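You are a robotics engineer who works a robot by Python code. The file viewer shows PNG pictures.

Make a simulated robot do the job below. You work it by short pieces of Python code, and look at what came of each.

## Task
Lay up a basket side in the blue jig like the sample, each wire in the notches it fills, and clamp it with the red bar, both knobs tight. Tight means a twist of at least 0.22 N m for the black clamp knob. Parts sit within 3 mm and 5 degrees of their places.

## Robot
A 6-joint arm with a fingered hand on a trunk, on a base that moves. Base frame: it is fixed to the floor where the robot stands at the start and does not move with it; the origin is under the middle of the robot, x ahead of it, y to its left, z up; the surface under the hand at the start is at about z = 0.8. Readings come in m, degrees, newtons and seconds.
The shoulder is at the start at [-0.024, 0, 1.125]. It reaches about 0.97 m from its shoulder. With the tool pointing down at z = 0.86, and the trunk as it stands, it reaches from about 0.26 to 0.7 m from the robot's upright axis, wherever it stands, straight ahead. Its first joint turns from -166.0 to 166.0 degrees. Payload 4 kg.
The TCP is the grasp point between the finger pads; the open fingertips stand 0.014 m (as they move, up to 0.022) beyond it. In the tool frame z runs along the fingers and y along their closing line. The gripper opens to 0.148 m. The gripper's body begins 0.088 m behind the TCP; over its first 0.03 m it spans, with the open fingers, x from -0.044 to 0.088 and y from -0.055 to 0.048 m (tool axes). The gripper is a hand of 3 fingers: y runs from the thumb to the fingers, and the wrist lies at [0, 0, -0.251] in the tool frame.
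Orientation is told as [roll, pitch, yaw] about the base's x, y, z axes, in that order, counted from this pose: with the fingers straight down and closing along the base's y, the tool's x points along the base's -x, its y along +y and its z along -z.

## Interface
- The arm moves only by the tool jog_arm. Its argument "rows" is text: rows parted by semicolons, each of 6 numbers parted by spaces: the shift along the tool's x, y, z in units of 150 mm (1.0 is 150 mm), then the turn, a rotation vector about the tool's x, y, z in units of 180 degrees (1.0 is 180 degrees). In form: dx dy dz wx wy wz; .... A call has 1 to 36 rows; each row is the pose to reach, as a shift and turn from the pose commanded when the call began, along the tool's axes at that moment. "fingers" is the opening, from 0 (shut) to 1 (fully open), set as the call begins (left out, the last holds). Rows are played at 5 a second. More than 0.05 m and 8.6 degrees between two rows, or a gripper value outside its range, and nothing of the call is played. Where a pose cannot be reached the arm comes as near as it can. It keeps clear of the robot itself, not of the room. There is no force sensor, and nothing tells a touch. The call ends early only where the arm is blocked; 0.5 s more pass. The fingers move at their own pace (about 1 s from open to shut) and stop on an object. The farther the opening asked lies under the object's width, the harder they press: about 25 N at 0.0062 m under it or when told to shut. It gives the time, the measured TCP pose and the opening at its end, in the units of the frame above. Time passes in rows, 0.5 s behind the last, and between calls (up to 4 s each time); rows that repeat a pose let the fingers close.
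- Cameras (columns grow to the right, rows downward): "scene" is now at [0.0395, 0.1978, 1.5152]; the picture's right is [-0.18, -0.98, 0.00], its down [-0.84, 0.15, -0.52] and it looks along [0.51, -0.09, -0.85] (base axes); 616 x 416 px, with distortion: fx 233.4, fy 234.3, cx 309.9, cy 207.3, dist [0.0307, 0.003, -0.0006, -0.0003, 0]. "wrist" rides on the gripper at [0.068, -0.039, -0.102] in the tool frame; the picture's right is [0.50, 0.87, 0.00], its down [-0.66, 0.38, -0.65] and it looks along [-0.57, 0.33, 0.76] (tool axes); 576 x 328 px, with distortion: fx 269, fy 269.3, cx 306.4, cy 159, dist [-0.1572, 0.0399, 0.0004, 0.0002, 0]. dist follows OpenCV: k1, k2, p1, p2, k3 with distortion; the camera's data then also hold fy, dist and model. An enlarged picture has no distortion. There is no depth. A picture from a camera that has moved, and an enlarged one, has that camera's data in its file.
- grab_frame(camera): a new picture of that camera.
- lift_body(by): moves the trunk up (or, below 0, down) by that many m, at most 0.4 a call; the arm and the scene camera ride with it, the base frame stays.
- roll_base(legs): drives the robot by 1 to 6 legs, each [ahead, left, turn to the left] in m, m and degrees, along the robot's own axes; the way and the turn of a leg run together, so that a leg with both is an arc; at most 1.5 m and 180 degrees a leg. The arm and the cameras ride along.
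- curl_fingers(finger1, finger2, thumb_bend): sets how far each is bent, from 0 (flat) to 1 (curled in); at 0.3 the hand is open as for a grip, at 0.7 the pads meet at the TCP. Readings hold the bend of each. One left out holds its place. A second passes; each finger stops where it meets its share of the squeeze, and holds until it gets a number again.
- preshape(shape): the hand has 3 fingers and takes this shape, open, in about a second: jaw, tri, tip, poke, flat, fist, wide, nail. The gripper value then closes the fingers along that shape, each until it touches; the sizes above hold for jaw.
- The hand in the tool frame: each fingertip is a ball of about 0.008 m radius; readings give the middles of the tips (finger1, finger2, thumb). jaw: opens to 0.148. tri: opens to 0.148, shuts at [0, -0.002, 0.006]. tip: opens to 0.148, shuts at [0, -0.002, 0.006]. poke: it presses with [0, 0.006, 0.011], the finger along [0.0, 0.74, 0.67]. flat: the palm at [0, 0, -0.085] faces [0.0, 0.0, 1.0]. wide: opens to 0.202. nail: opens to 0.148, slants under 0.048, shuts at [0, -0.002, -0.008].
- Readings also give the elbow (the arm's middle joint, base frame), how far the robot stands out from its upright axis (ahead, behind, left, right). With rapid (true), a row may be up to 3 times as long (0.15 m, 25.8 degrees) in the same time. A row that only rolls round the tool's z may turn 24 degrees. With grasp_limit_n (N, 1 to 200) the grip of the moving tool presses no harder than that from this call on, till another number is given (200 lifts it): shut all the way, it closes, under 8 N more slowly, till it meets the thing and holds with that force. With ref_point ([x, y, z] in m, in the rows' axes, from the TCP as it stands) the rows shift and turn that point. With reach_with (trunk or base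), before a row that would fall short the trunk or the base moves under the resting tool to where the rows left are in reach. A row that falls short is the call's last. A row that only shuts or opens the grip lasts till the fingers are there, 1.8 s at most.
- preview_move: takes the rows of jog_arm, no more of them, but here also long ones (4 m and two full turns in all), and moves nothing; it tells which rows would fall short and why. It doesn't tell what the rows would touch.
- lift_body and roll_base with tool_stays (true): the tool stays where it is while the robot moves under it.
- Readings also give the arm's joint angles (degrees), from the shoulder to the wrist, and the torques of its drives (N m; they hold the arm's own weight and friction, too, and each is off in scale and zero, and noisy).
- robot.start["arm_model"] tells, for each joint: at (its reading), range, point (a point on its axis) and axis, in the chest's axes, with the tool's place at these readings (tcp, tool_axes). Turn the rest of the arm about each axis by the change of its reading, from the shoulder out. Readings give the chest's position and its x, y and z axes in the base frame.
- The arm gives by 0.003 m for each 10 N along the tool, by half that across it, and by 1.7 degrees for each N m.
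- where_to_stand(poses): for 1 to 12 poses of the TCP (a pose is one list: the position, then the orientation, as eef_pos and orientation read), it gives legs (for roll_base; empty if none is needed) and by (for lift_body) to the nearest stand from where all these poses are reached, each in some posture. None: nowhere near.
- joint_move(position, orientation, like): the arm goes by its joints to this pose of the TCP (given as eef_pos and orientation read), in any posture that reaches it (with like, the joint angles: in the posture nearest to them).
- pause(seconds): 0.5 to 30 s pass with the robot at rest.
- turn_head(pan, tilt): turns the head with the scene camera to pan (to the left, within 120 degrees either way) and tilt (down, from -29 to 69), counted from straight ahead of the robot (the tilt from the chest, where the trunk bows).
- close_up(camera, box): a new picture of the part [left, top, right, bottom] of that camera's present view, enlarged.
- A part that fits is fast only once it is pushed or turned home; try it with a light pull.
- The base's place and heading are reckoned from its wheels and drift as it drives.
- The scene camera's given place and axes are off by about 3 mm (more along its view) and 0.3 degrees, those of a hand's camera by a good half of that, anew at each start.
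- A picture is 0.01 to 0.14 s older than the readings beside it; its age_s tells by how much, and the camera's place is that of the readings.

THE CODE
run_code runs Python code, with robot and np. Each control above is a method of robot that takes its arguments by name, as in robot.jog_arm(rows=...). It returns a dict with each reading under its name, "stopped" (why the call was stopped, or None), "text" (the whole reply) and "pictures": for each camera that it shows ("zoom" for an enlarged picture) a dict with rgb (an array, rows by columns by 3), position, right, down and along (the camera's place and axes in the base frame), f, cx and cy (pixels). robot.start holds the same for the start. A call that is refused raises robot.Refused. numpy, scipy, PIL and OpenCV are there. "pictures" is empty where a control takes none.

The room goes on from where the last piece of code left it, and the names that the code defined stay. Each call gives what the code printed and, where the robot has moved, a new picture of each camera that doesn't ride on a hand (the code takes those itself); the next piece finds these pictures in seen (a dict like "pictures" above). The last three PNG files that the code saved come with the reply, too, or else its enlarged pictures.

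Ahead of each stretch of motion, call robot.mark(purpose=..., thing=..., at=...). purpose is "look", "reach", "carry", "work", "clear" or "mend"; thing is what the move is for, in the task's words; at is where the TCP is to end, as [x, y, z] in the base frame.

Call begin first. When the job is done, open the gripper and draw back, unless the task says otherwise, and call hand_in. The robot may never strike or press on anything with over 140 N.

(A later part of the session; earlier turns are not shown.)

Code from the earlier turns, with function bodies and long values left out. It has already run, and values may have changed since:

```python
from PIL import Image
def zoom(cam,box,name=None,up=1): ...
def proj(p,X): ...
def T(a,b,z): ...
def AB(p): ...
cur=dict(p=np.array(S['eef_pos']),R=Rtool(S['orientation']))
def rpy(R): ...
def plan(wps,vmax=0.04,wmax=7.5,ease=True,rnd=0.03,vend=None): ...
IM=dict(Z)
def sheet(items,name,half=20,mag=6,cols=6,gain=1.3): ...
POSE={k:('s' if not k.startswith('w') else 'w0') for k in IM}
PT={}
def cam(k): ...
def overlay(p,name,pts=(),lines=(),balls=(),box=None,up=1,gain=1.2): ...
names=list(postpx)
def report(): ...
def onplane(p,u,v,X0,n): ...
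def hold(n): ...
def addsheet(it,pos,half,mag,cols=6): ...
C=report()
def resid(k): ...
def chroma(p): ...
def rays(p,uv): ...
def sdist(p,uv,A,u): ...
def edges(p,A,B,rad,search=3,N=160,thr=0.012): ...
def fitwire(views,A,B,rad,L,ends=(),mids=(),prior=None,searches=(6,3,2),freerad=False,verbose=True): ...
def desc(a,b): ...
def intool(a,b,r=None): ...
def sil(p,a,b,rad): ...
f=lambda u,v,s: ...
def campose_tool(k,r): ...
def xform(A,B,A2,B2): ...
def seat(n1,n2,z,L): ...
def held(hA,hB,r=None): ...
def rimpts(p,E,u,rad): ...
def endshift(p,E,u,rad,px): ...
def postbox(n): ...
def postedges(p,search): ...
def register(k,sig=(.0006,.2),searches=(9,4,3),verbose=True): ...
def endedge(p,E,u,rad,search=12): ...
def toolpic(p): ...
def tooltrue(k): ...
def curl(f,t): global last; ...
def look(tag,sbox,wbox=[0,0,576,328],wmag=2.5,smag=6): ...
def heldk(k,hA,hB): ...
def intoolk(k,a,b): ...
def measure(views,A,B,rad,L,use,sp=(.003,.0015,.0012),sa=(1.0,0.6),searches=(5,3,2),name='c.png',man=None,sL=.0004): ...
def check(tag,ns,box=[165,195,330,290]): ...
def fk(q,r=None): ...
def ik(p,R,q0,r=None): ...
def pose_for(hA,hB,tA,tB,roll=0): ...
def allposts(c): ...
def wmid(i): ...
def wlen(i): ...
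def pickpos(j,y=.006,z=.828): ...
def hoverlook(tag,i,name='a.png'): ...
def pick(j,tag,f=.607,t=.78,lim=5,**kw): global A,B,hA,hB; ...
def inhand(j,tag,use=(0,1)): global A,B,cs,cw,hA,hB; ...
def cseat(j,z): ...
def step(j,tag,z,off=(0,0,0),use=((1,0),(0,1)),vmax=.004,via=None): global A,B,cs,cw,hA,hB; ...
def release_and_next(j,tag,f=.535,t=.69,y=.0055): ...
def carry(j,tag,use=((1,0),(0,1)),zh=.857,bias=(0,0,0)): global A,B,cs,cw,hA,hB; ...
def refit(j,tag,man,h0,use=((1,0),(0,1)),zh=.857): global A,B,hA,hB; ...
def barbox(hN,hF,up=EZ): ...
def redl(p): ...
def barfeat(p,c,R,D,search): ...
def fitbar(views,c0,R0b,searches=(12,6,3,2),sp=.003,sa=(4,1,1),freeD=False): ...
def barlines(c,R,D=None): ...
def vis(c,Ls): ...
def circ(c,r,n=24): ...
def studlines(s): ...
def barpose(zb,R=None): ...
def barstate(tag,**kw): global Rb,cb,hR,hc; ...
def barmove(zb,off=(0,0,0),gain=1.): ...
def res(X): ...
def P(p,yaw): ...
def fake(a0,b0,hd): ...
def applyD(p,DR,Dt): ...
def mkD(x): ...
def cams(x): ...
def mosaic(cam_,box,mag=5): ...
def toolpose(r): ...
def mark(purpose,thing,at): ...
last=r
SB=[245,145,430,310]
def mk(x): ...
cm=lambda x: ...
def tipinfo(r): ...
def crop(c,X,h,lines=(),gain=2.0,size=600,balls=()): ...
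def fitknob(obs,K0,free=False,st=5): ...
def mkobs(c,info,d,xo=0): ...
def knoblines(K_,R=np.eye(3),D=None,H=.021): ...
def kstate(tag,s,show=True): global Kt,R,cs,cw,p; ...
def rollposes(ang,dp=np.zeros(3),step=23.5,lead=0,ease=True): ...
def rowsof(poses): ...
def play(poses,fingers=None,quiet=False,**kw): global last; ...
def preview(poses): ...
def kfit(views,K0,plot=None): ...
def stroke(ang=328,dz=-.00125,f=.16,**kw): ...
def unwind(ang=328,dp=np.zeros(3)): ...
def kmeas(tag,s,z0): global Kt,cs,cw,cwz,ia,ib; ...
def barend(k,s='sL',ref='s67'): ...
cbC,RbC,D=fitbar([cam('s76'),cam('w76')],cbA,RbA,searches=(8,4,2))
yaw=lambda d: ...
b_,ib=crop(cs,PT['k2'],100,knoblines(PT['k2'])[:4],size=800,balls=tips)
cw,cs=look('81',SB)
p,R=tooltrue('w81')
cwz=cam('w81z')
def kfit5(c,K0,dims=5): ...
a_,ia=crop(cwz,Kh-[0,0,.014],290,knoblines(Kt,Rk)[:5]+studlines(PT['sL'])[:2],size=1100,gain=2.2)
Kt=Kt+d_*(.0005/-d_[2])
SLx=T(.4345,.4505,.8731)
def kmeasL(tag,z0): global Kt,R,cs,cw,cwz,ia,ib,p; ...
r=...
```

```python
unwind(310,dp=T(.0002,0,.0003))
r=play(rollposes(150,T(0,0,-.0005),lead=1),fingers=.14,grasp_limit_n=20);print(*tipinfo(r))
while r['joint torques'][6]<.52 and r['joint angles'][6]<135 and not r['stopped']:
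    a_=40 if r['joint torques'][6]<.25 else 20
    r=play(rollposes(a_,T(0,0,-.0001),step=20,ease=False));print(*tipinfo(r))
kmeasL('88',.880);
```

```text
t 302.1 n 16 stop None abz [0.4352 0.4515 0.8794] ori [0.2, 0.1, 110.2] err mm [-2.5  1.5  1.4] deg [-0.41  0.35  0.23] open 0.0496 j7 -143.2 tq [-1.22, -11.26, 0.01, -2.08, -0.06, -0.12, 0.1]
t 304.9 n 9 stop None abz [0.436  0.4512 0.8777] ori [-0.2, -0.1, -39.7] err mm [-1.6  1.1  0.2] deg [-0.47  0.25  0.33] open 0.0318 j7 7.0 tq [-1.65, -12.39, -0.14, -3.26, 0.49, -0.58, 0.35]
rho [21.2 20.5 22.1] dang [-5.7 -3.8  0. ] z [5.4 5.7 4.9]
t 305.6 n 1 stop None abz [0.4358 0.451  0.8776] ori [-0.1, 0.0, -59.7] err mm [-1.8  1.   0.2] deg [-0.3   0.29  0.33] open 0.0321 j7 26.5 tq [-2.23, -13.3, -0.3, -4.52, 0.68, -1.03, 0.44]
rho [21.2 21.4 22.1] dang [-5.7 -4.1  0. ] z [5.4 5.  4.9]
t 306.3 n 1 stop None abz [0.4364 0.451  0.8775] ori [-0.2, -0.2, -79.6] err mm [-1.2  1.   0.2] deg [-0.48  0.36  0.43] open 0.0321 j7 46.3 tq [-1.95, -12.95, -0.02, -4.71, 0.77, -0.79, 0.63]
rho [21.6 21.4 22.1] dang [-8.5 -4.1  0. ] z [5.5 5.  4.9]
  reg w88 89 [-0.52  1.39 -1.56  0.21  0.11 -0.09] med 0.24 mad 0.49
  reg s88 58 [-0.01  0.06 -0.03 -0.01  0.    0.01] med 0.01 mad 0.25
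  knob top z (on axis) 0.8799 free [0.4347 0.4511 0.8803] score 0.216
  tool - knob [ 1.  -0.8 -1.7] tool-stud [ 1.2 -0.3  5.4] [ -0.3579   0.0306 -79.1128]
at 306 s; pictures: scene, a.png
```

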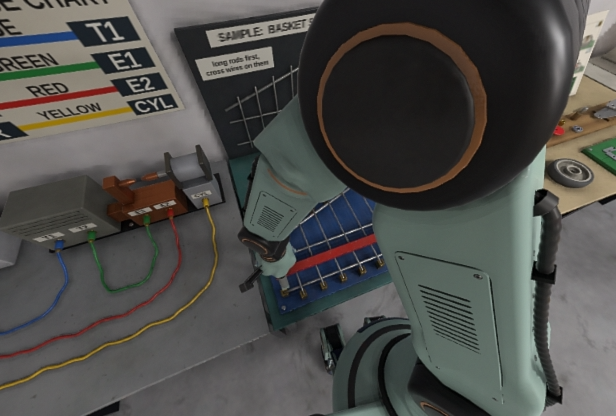

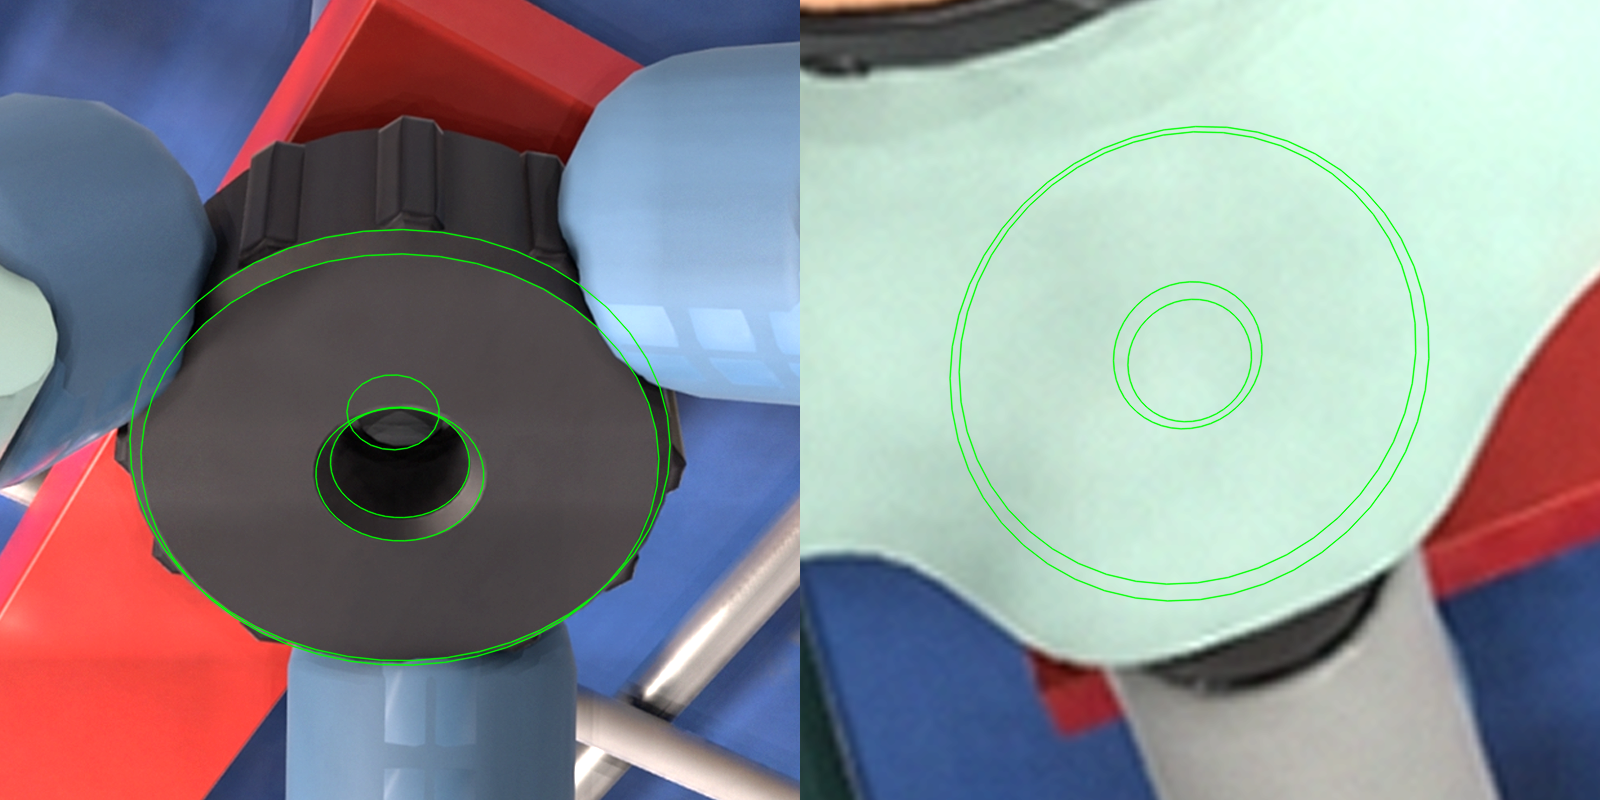

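```python
pe=T(.47,.11,1.05)
mark('clear','black clamp knob',pe)
p0=cur['p'].copy();R0_=cur['R'].copy()
ps=hold(1)+plan([(p0+[0,0,.06],R0_),(T(.45,.38,1.0),R0_),(pe,R0_)],.04,7.5,True,.05)
preview(ps)
r=play(ps,fingers=.55)
cw,cs=look('89',SB)
overlay(cs,'a.png',up=1.4,gain=1.3);overlay(cw,'b.png',up=.9,gain=1.3);
```

```text
every row is in reach
fingertips at the last pose, as now bent (base frame): [[0.442, 0.216, 1.047], [0.452, 0.18, 1.047], [0.416, 0.191, 1.047]]
t 310.3 n 14 stop None abz [0.469  0.1108 1.0528] ori [0.0, 0.2, -80.1] err mm [-1.   0.8  2.8] deg [-0.05  0.24 -0.07] open 0.0802 j7 -25.8 tq [-0.56, -8.64, 0.18, -5.05, -0.06, -0.19, 0.08]
  reg w89 72 [-0.19  1.44  0.22 -0.04 -0.1  -0.17] med 0.03 mad 0.25
  reg s89 184 [-0.02  0.04 -0.05 -0.    0.01  0.01] med 0.01 mad 0.26
at 310 s; pictures: scene, a.png, b.png
```

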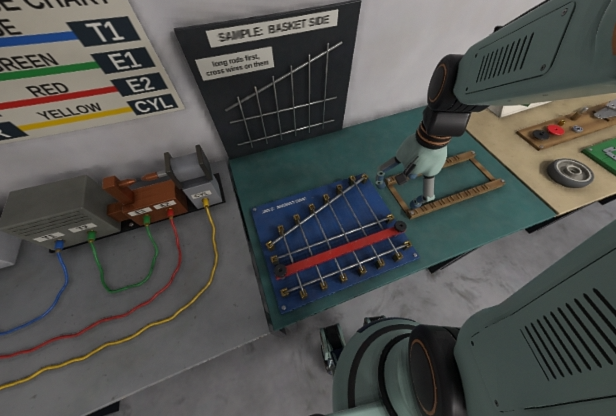

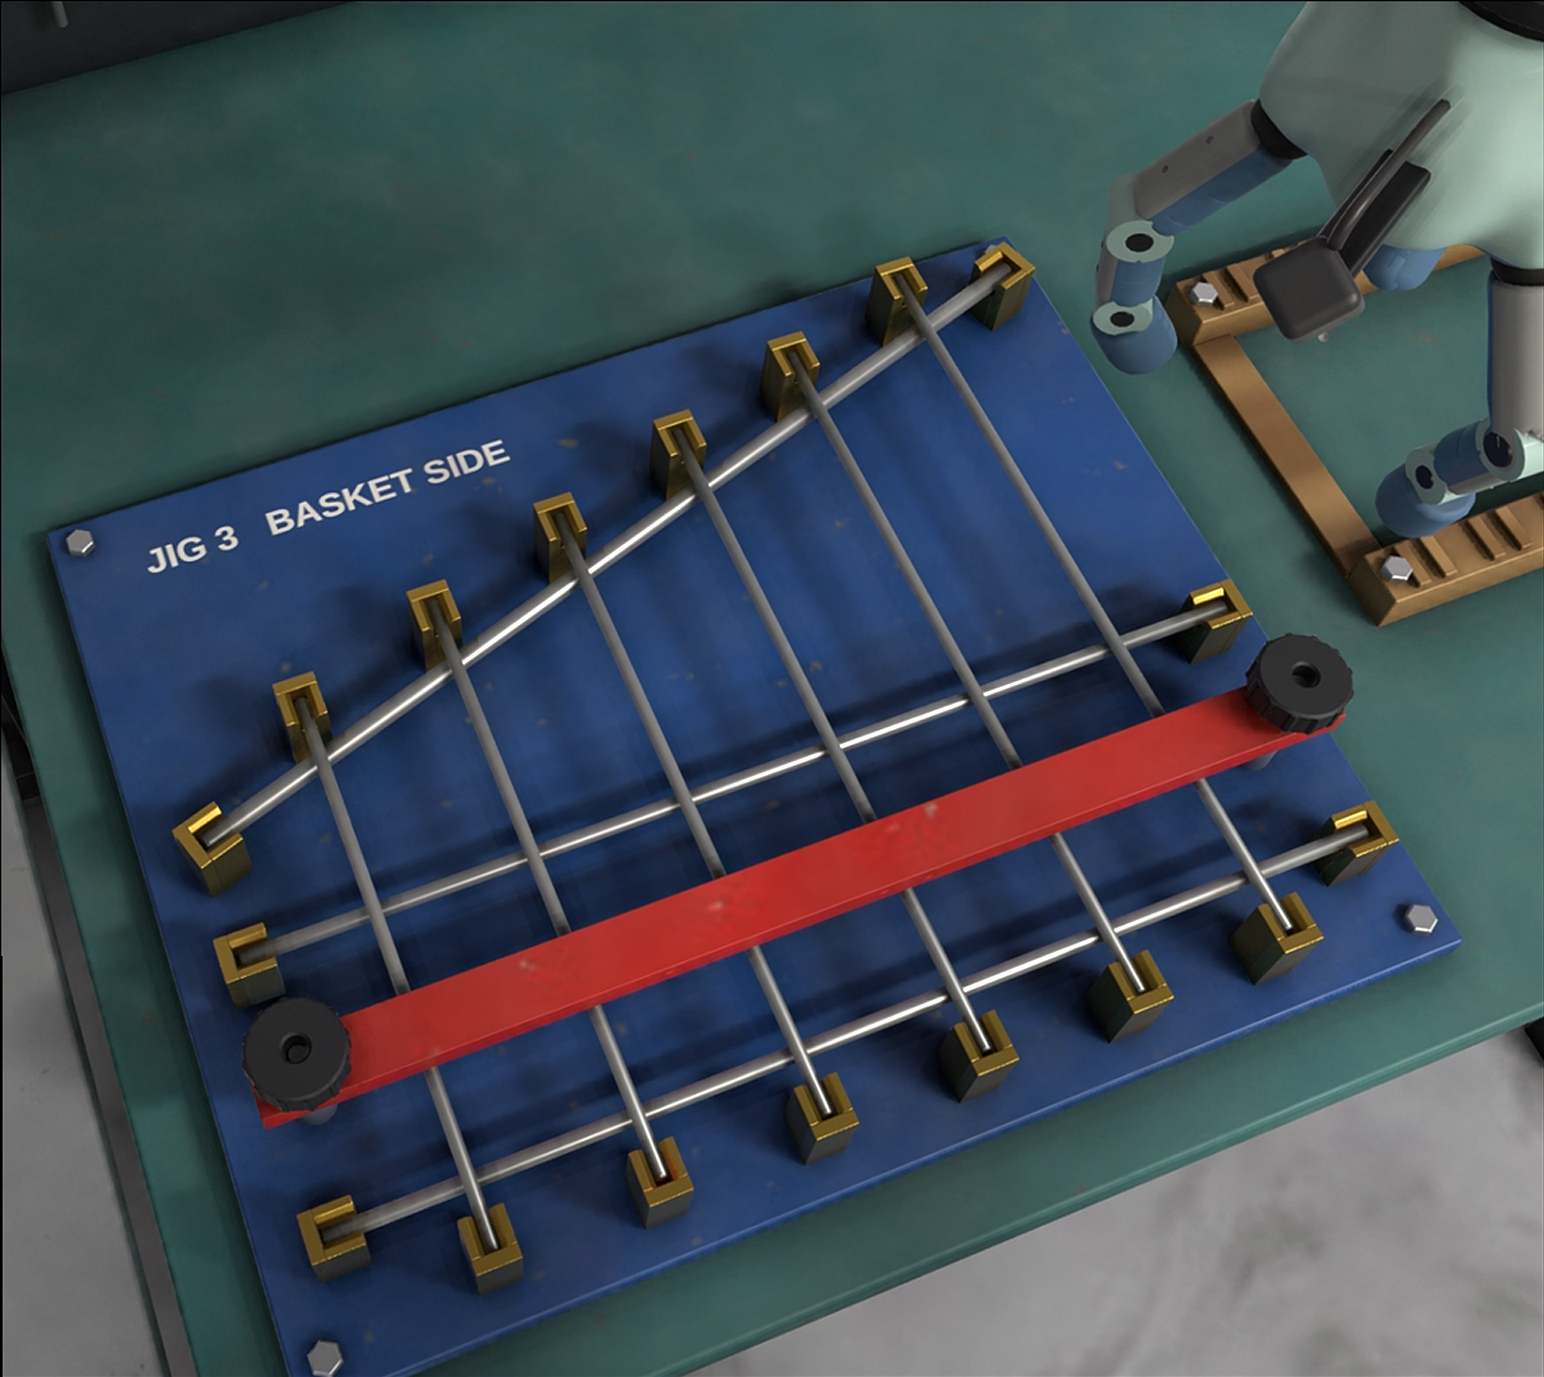

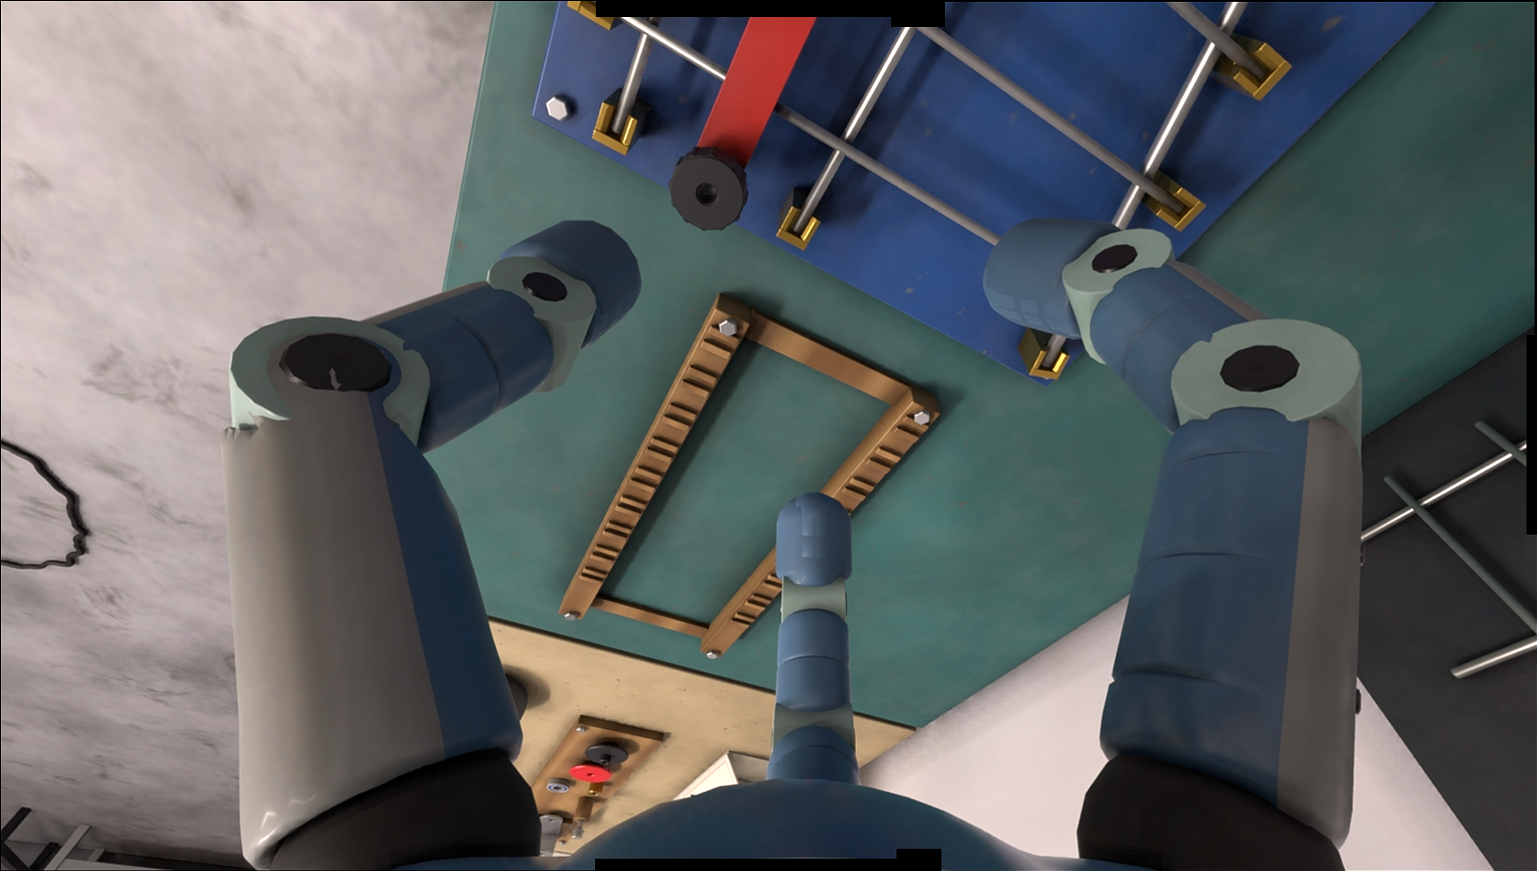

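```python
sheet([(n,cs,*proj(cs,C[n])[0]) for n in names],'a.png',half=30,mag=5,cols=6)
ims=[crop(cam(k),PT['kR']-[0,0,.004],42,(),size=450,gain=2.5)[0] for k in ['s77','s78','s81','s89']]
Image.fromarray(np.hstack(ims)).save('b.png')
kfit([cs],np.r_[PT['sR'][:2],.880]);kfit([cs],np.r_[PT['sL'][:2],.880])
fitbar([cs,cw],cbC,RbC,searches=(6,3,2))
z=zoom('scene',[165,5,375,165],'c.png',up=1.6)
```

```text
knob top z (on axis) 0.8807 free [0.4355 0.0702 0.8807] score 0.293
  knob top z (on axis) 0.8812 free [0.4347 0.4507 0.8787] score 0.275
  bar dx [ 0.1 -0.7  2.4] [0.12 0.83 0.3 ] sd [0.33 0.52 1.81] [0.68 0.62 0.18] n [(149, 0), (8, 0)] cost 12.6 D [0.2082 0.0119 0.0056 0.1904 0.0048]
  centre [0.4334 0.2599 0.8546] rpy [  0.26   1.01 -78.96] holes(bottom) [0.432  0.4504 0.8524] [0.4349 0.0697 0.8456]
at 310 s; pictures: a.png, b.png, c.png
```

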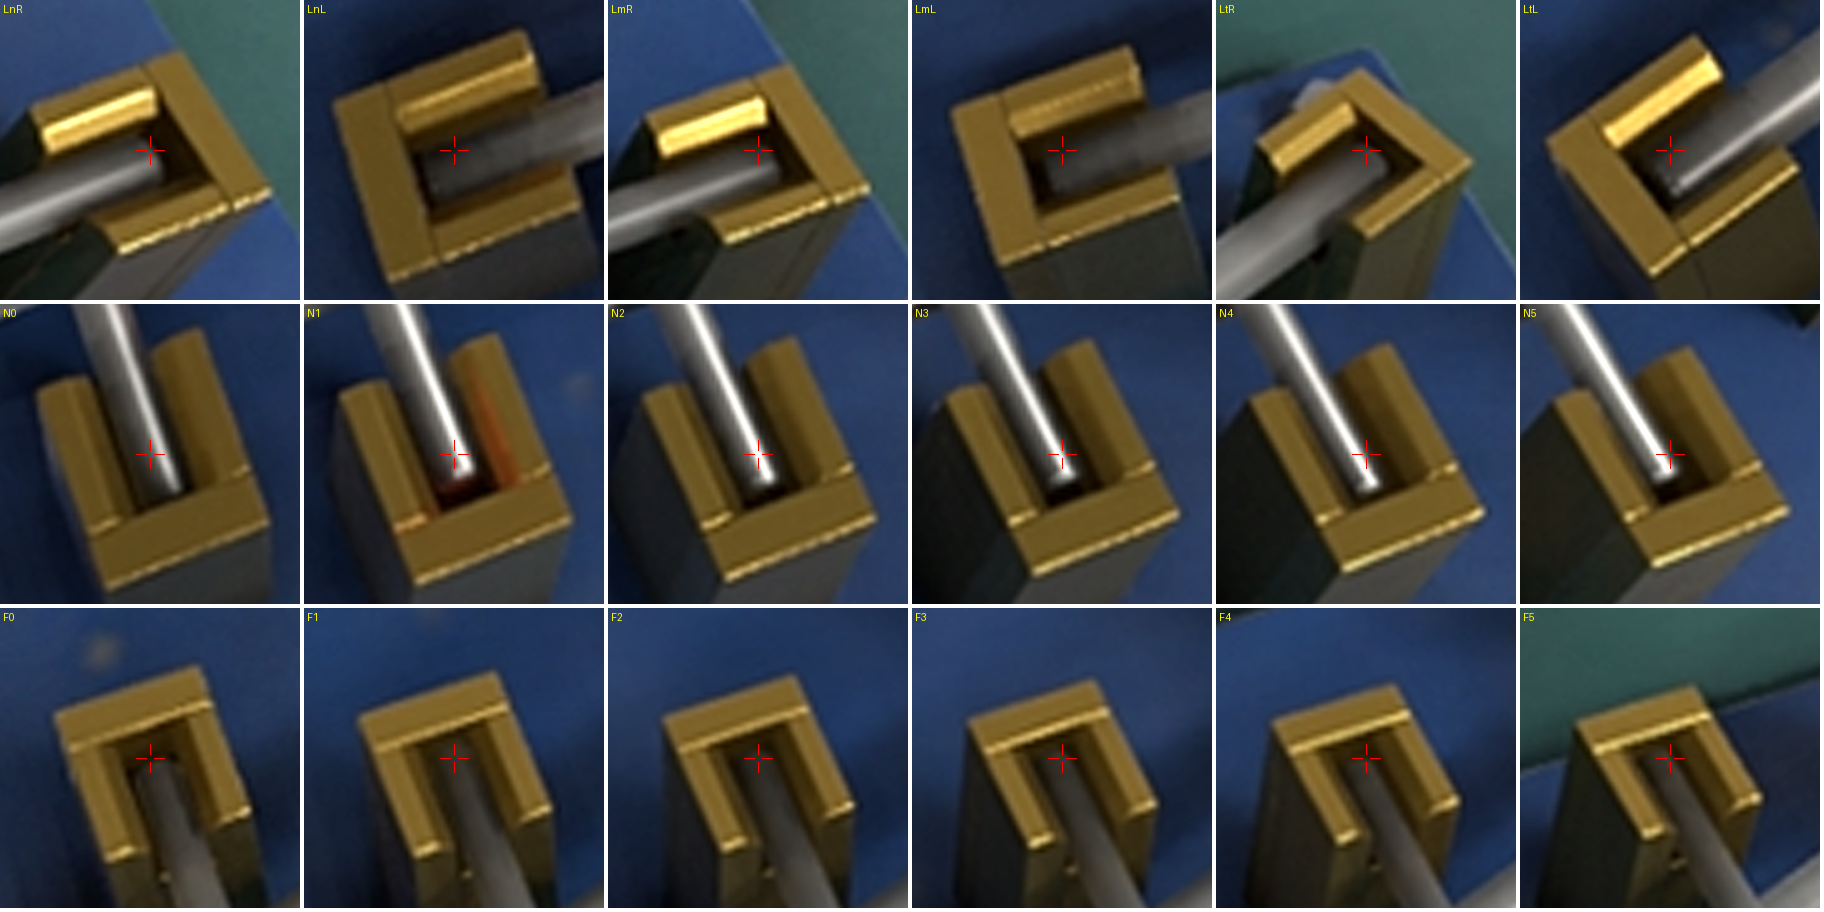

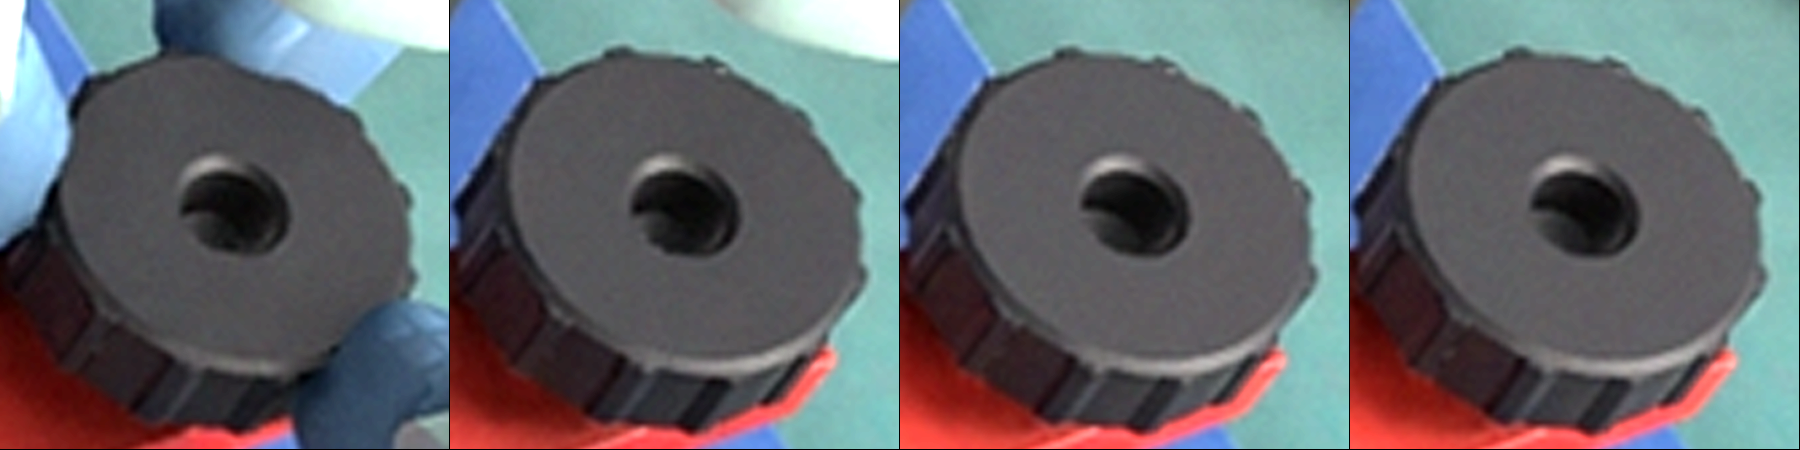

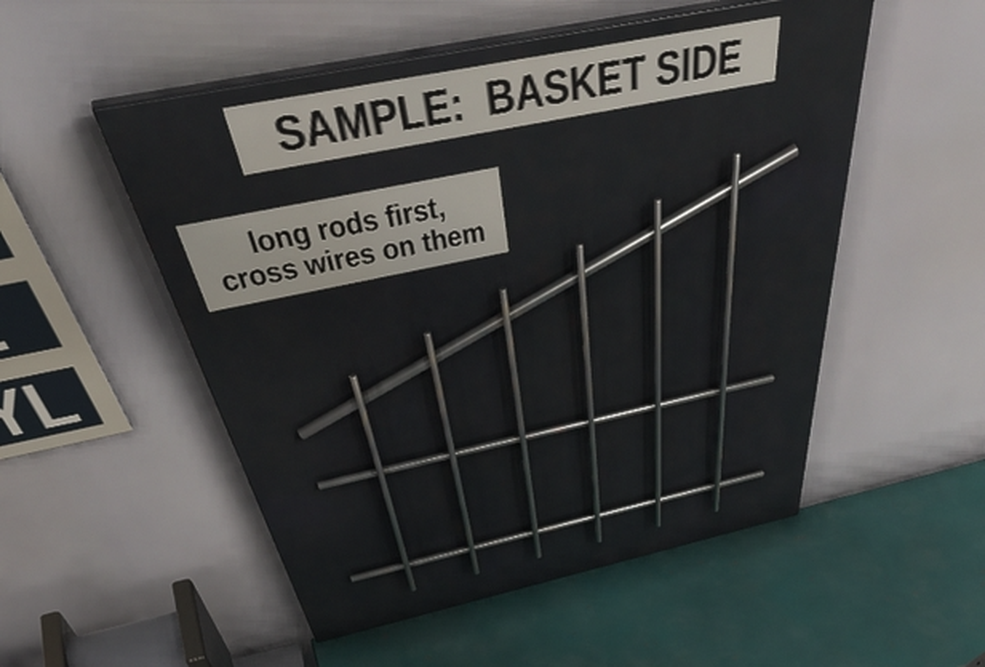

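```python
fitbar([cam('s89'),cam('w88'),cam('w86'),cam('w78')],cbC,RbC,searches=(8,4,2))
print(AB(PT['sL']),AB(PT['sR']),last['opening'],AB(toolpose(last)[0]))
```

```text
bar dx [-0.1  0.3 -0.3] [ 0.08 -0.08 -0.03] sd [0.23 0.06 0.14] [0.56 0.07 0.03] n [(149, 0), (56, 0), (26, 0), (33, 0)] cost 20.5 D [0.2082 0.0119 0.0056 0.1904 0.0048]
  centre [0.4343 0.2601 0.8518] rpy [  0.22   0.11 -79.29] holes(bottom) [0.434  0.4506 0.8466] [0.4347 0.0697 0.8458]
[0.4339 0.4506 0.8731] [0.4354 0.0699 0.8732] 0.0802 [0.469  0.1108 1.0528]
at 310 s; pictures: none, as the robot has not moved
```

Request:
hand_in()

```text
Handed in.
```

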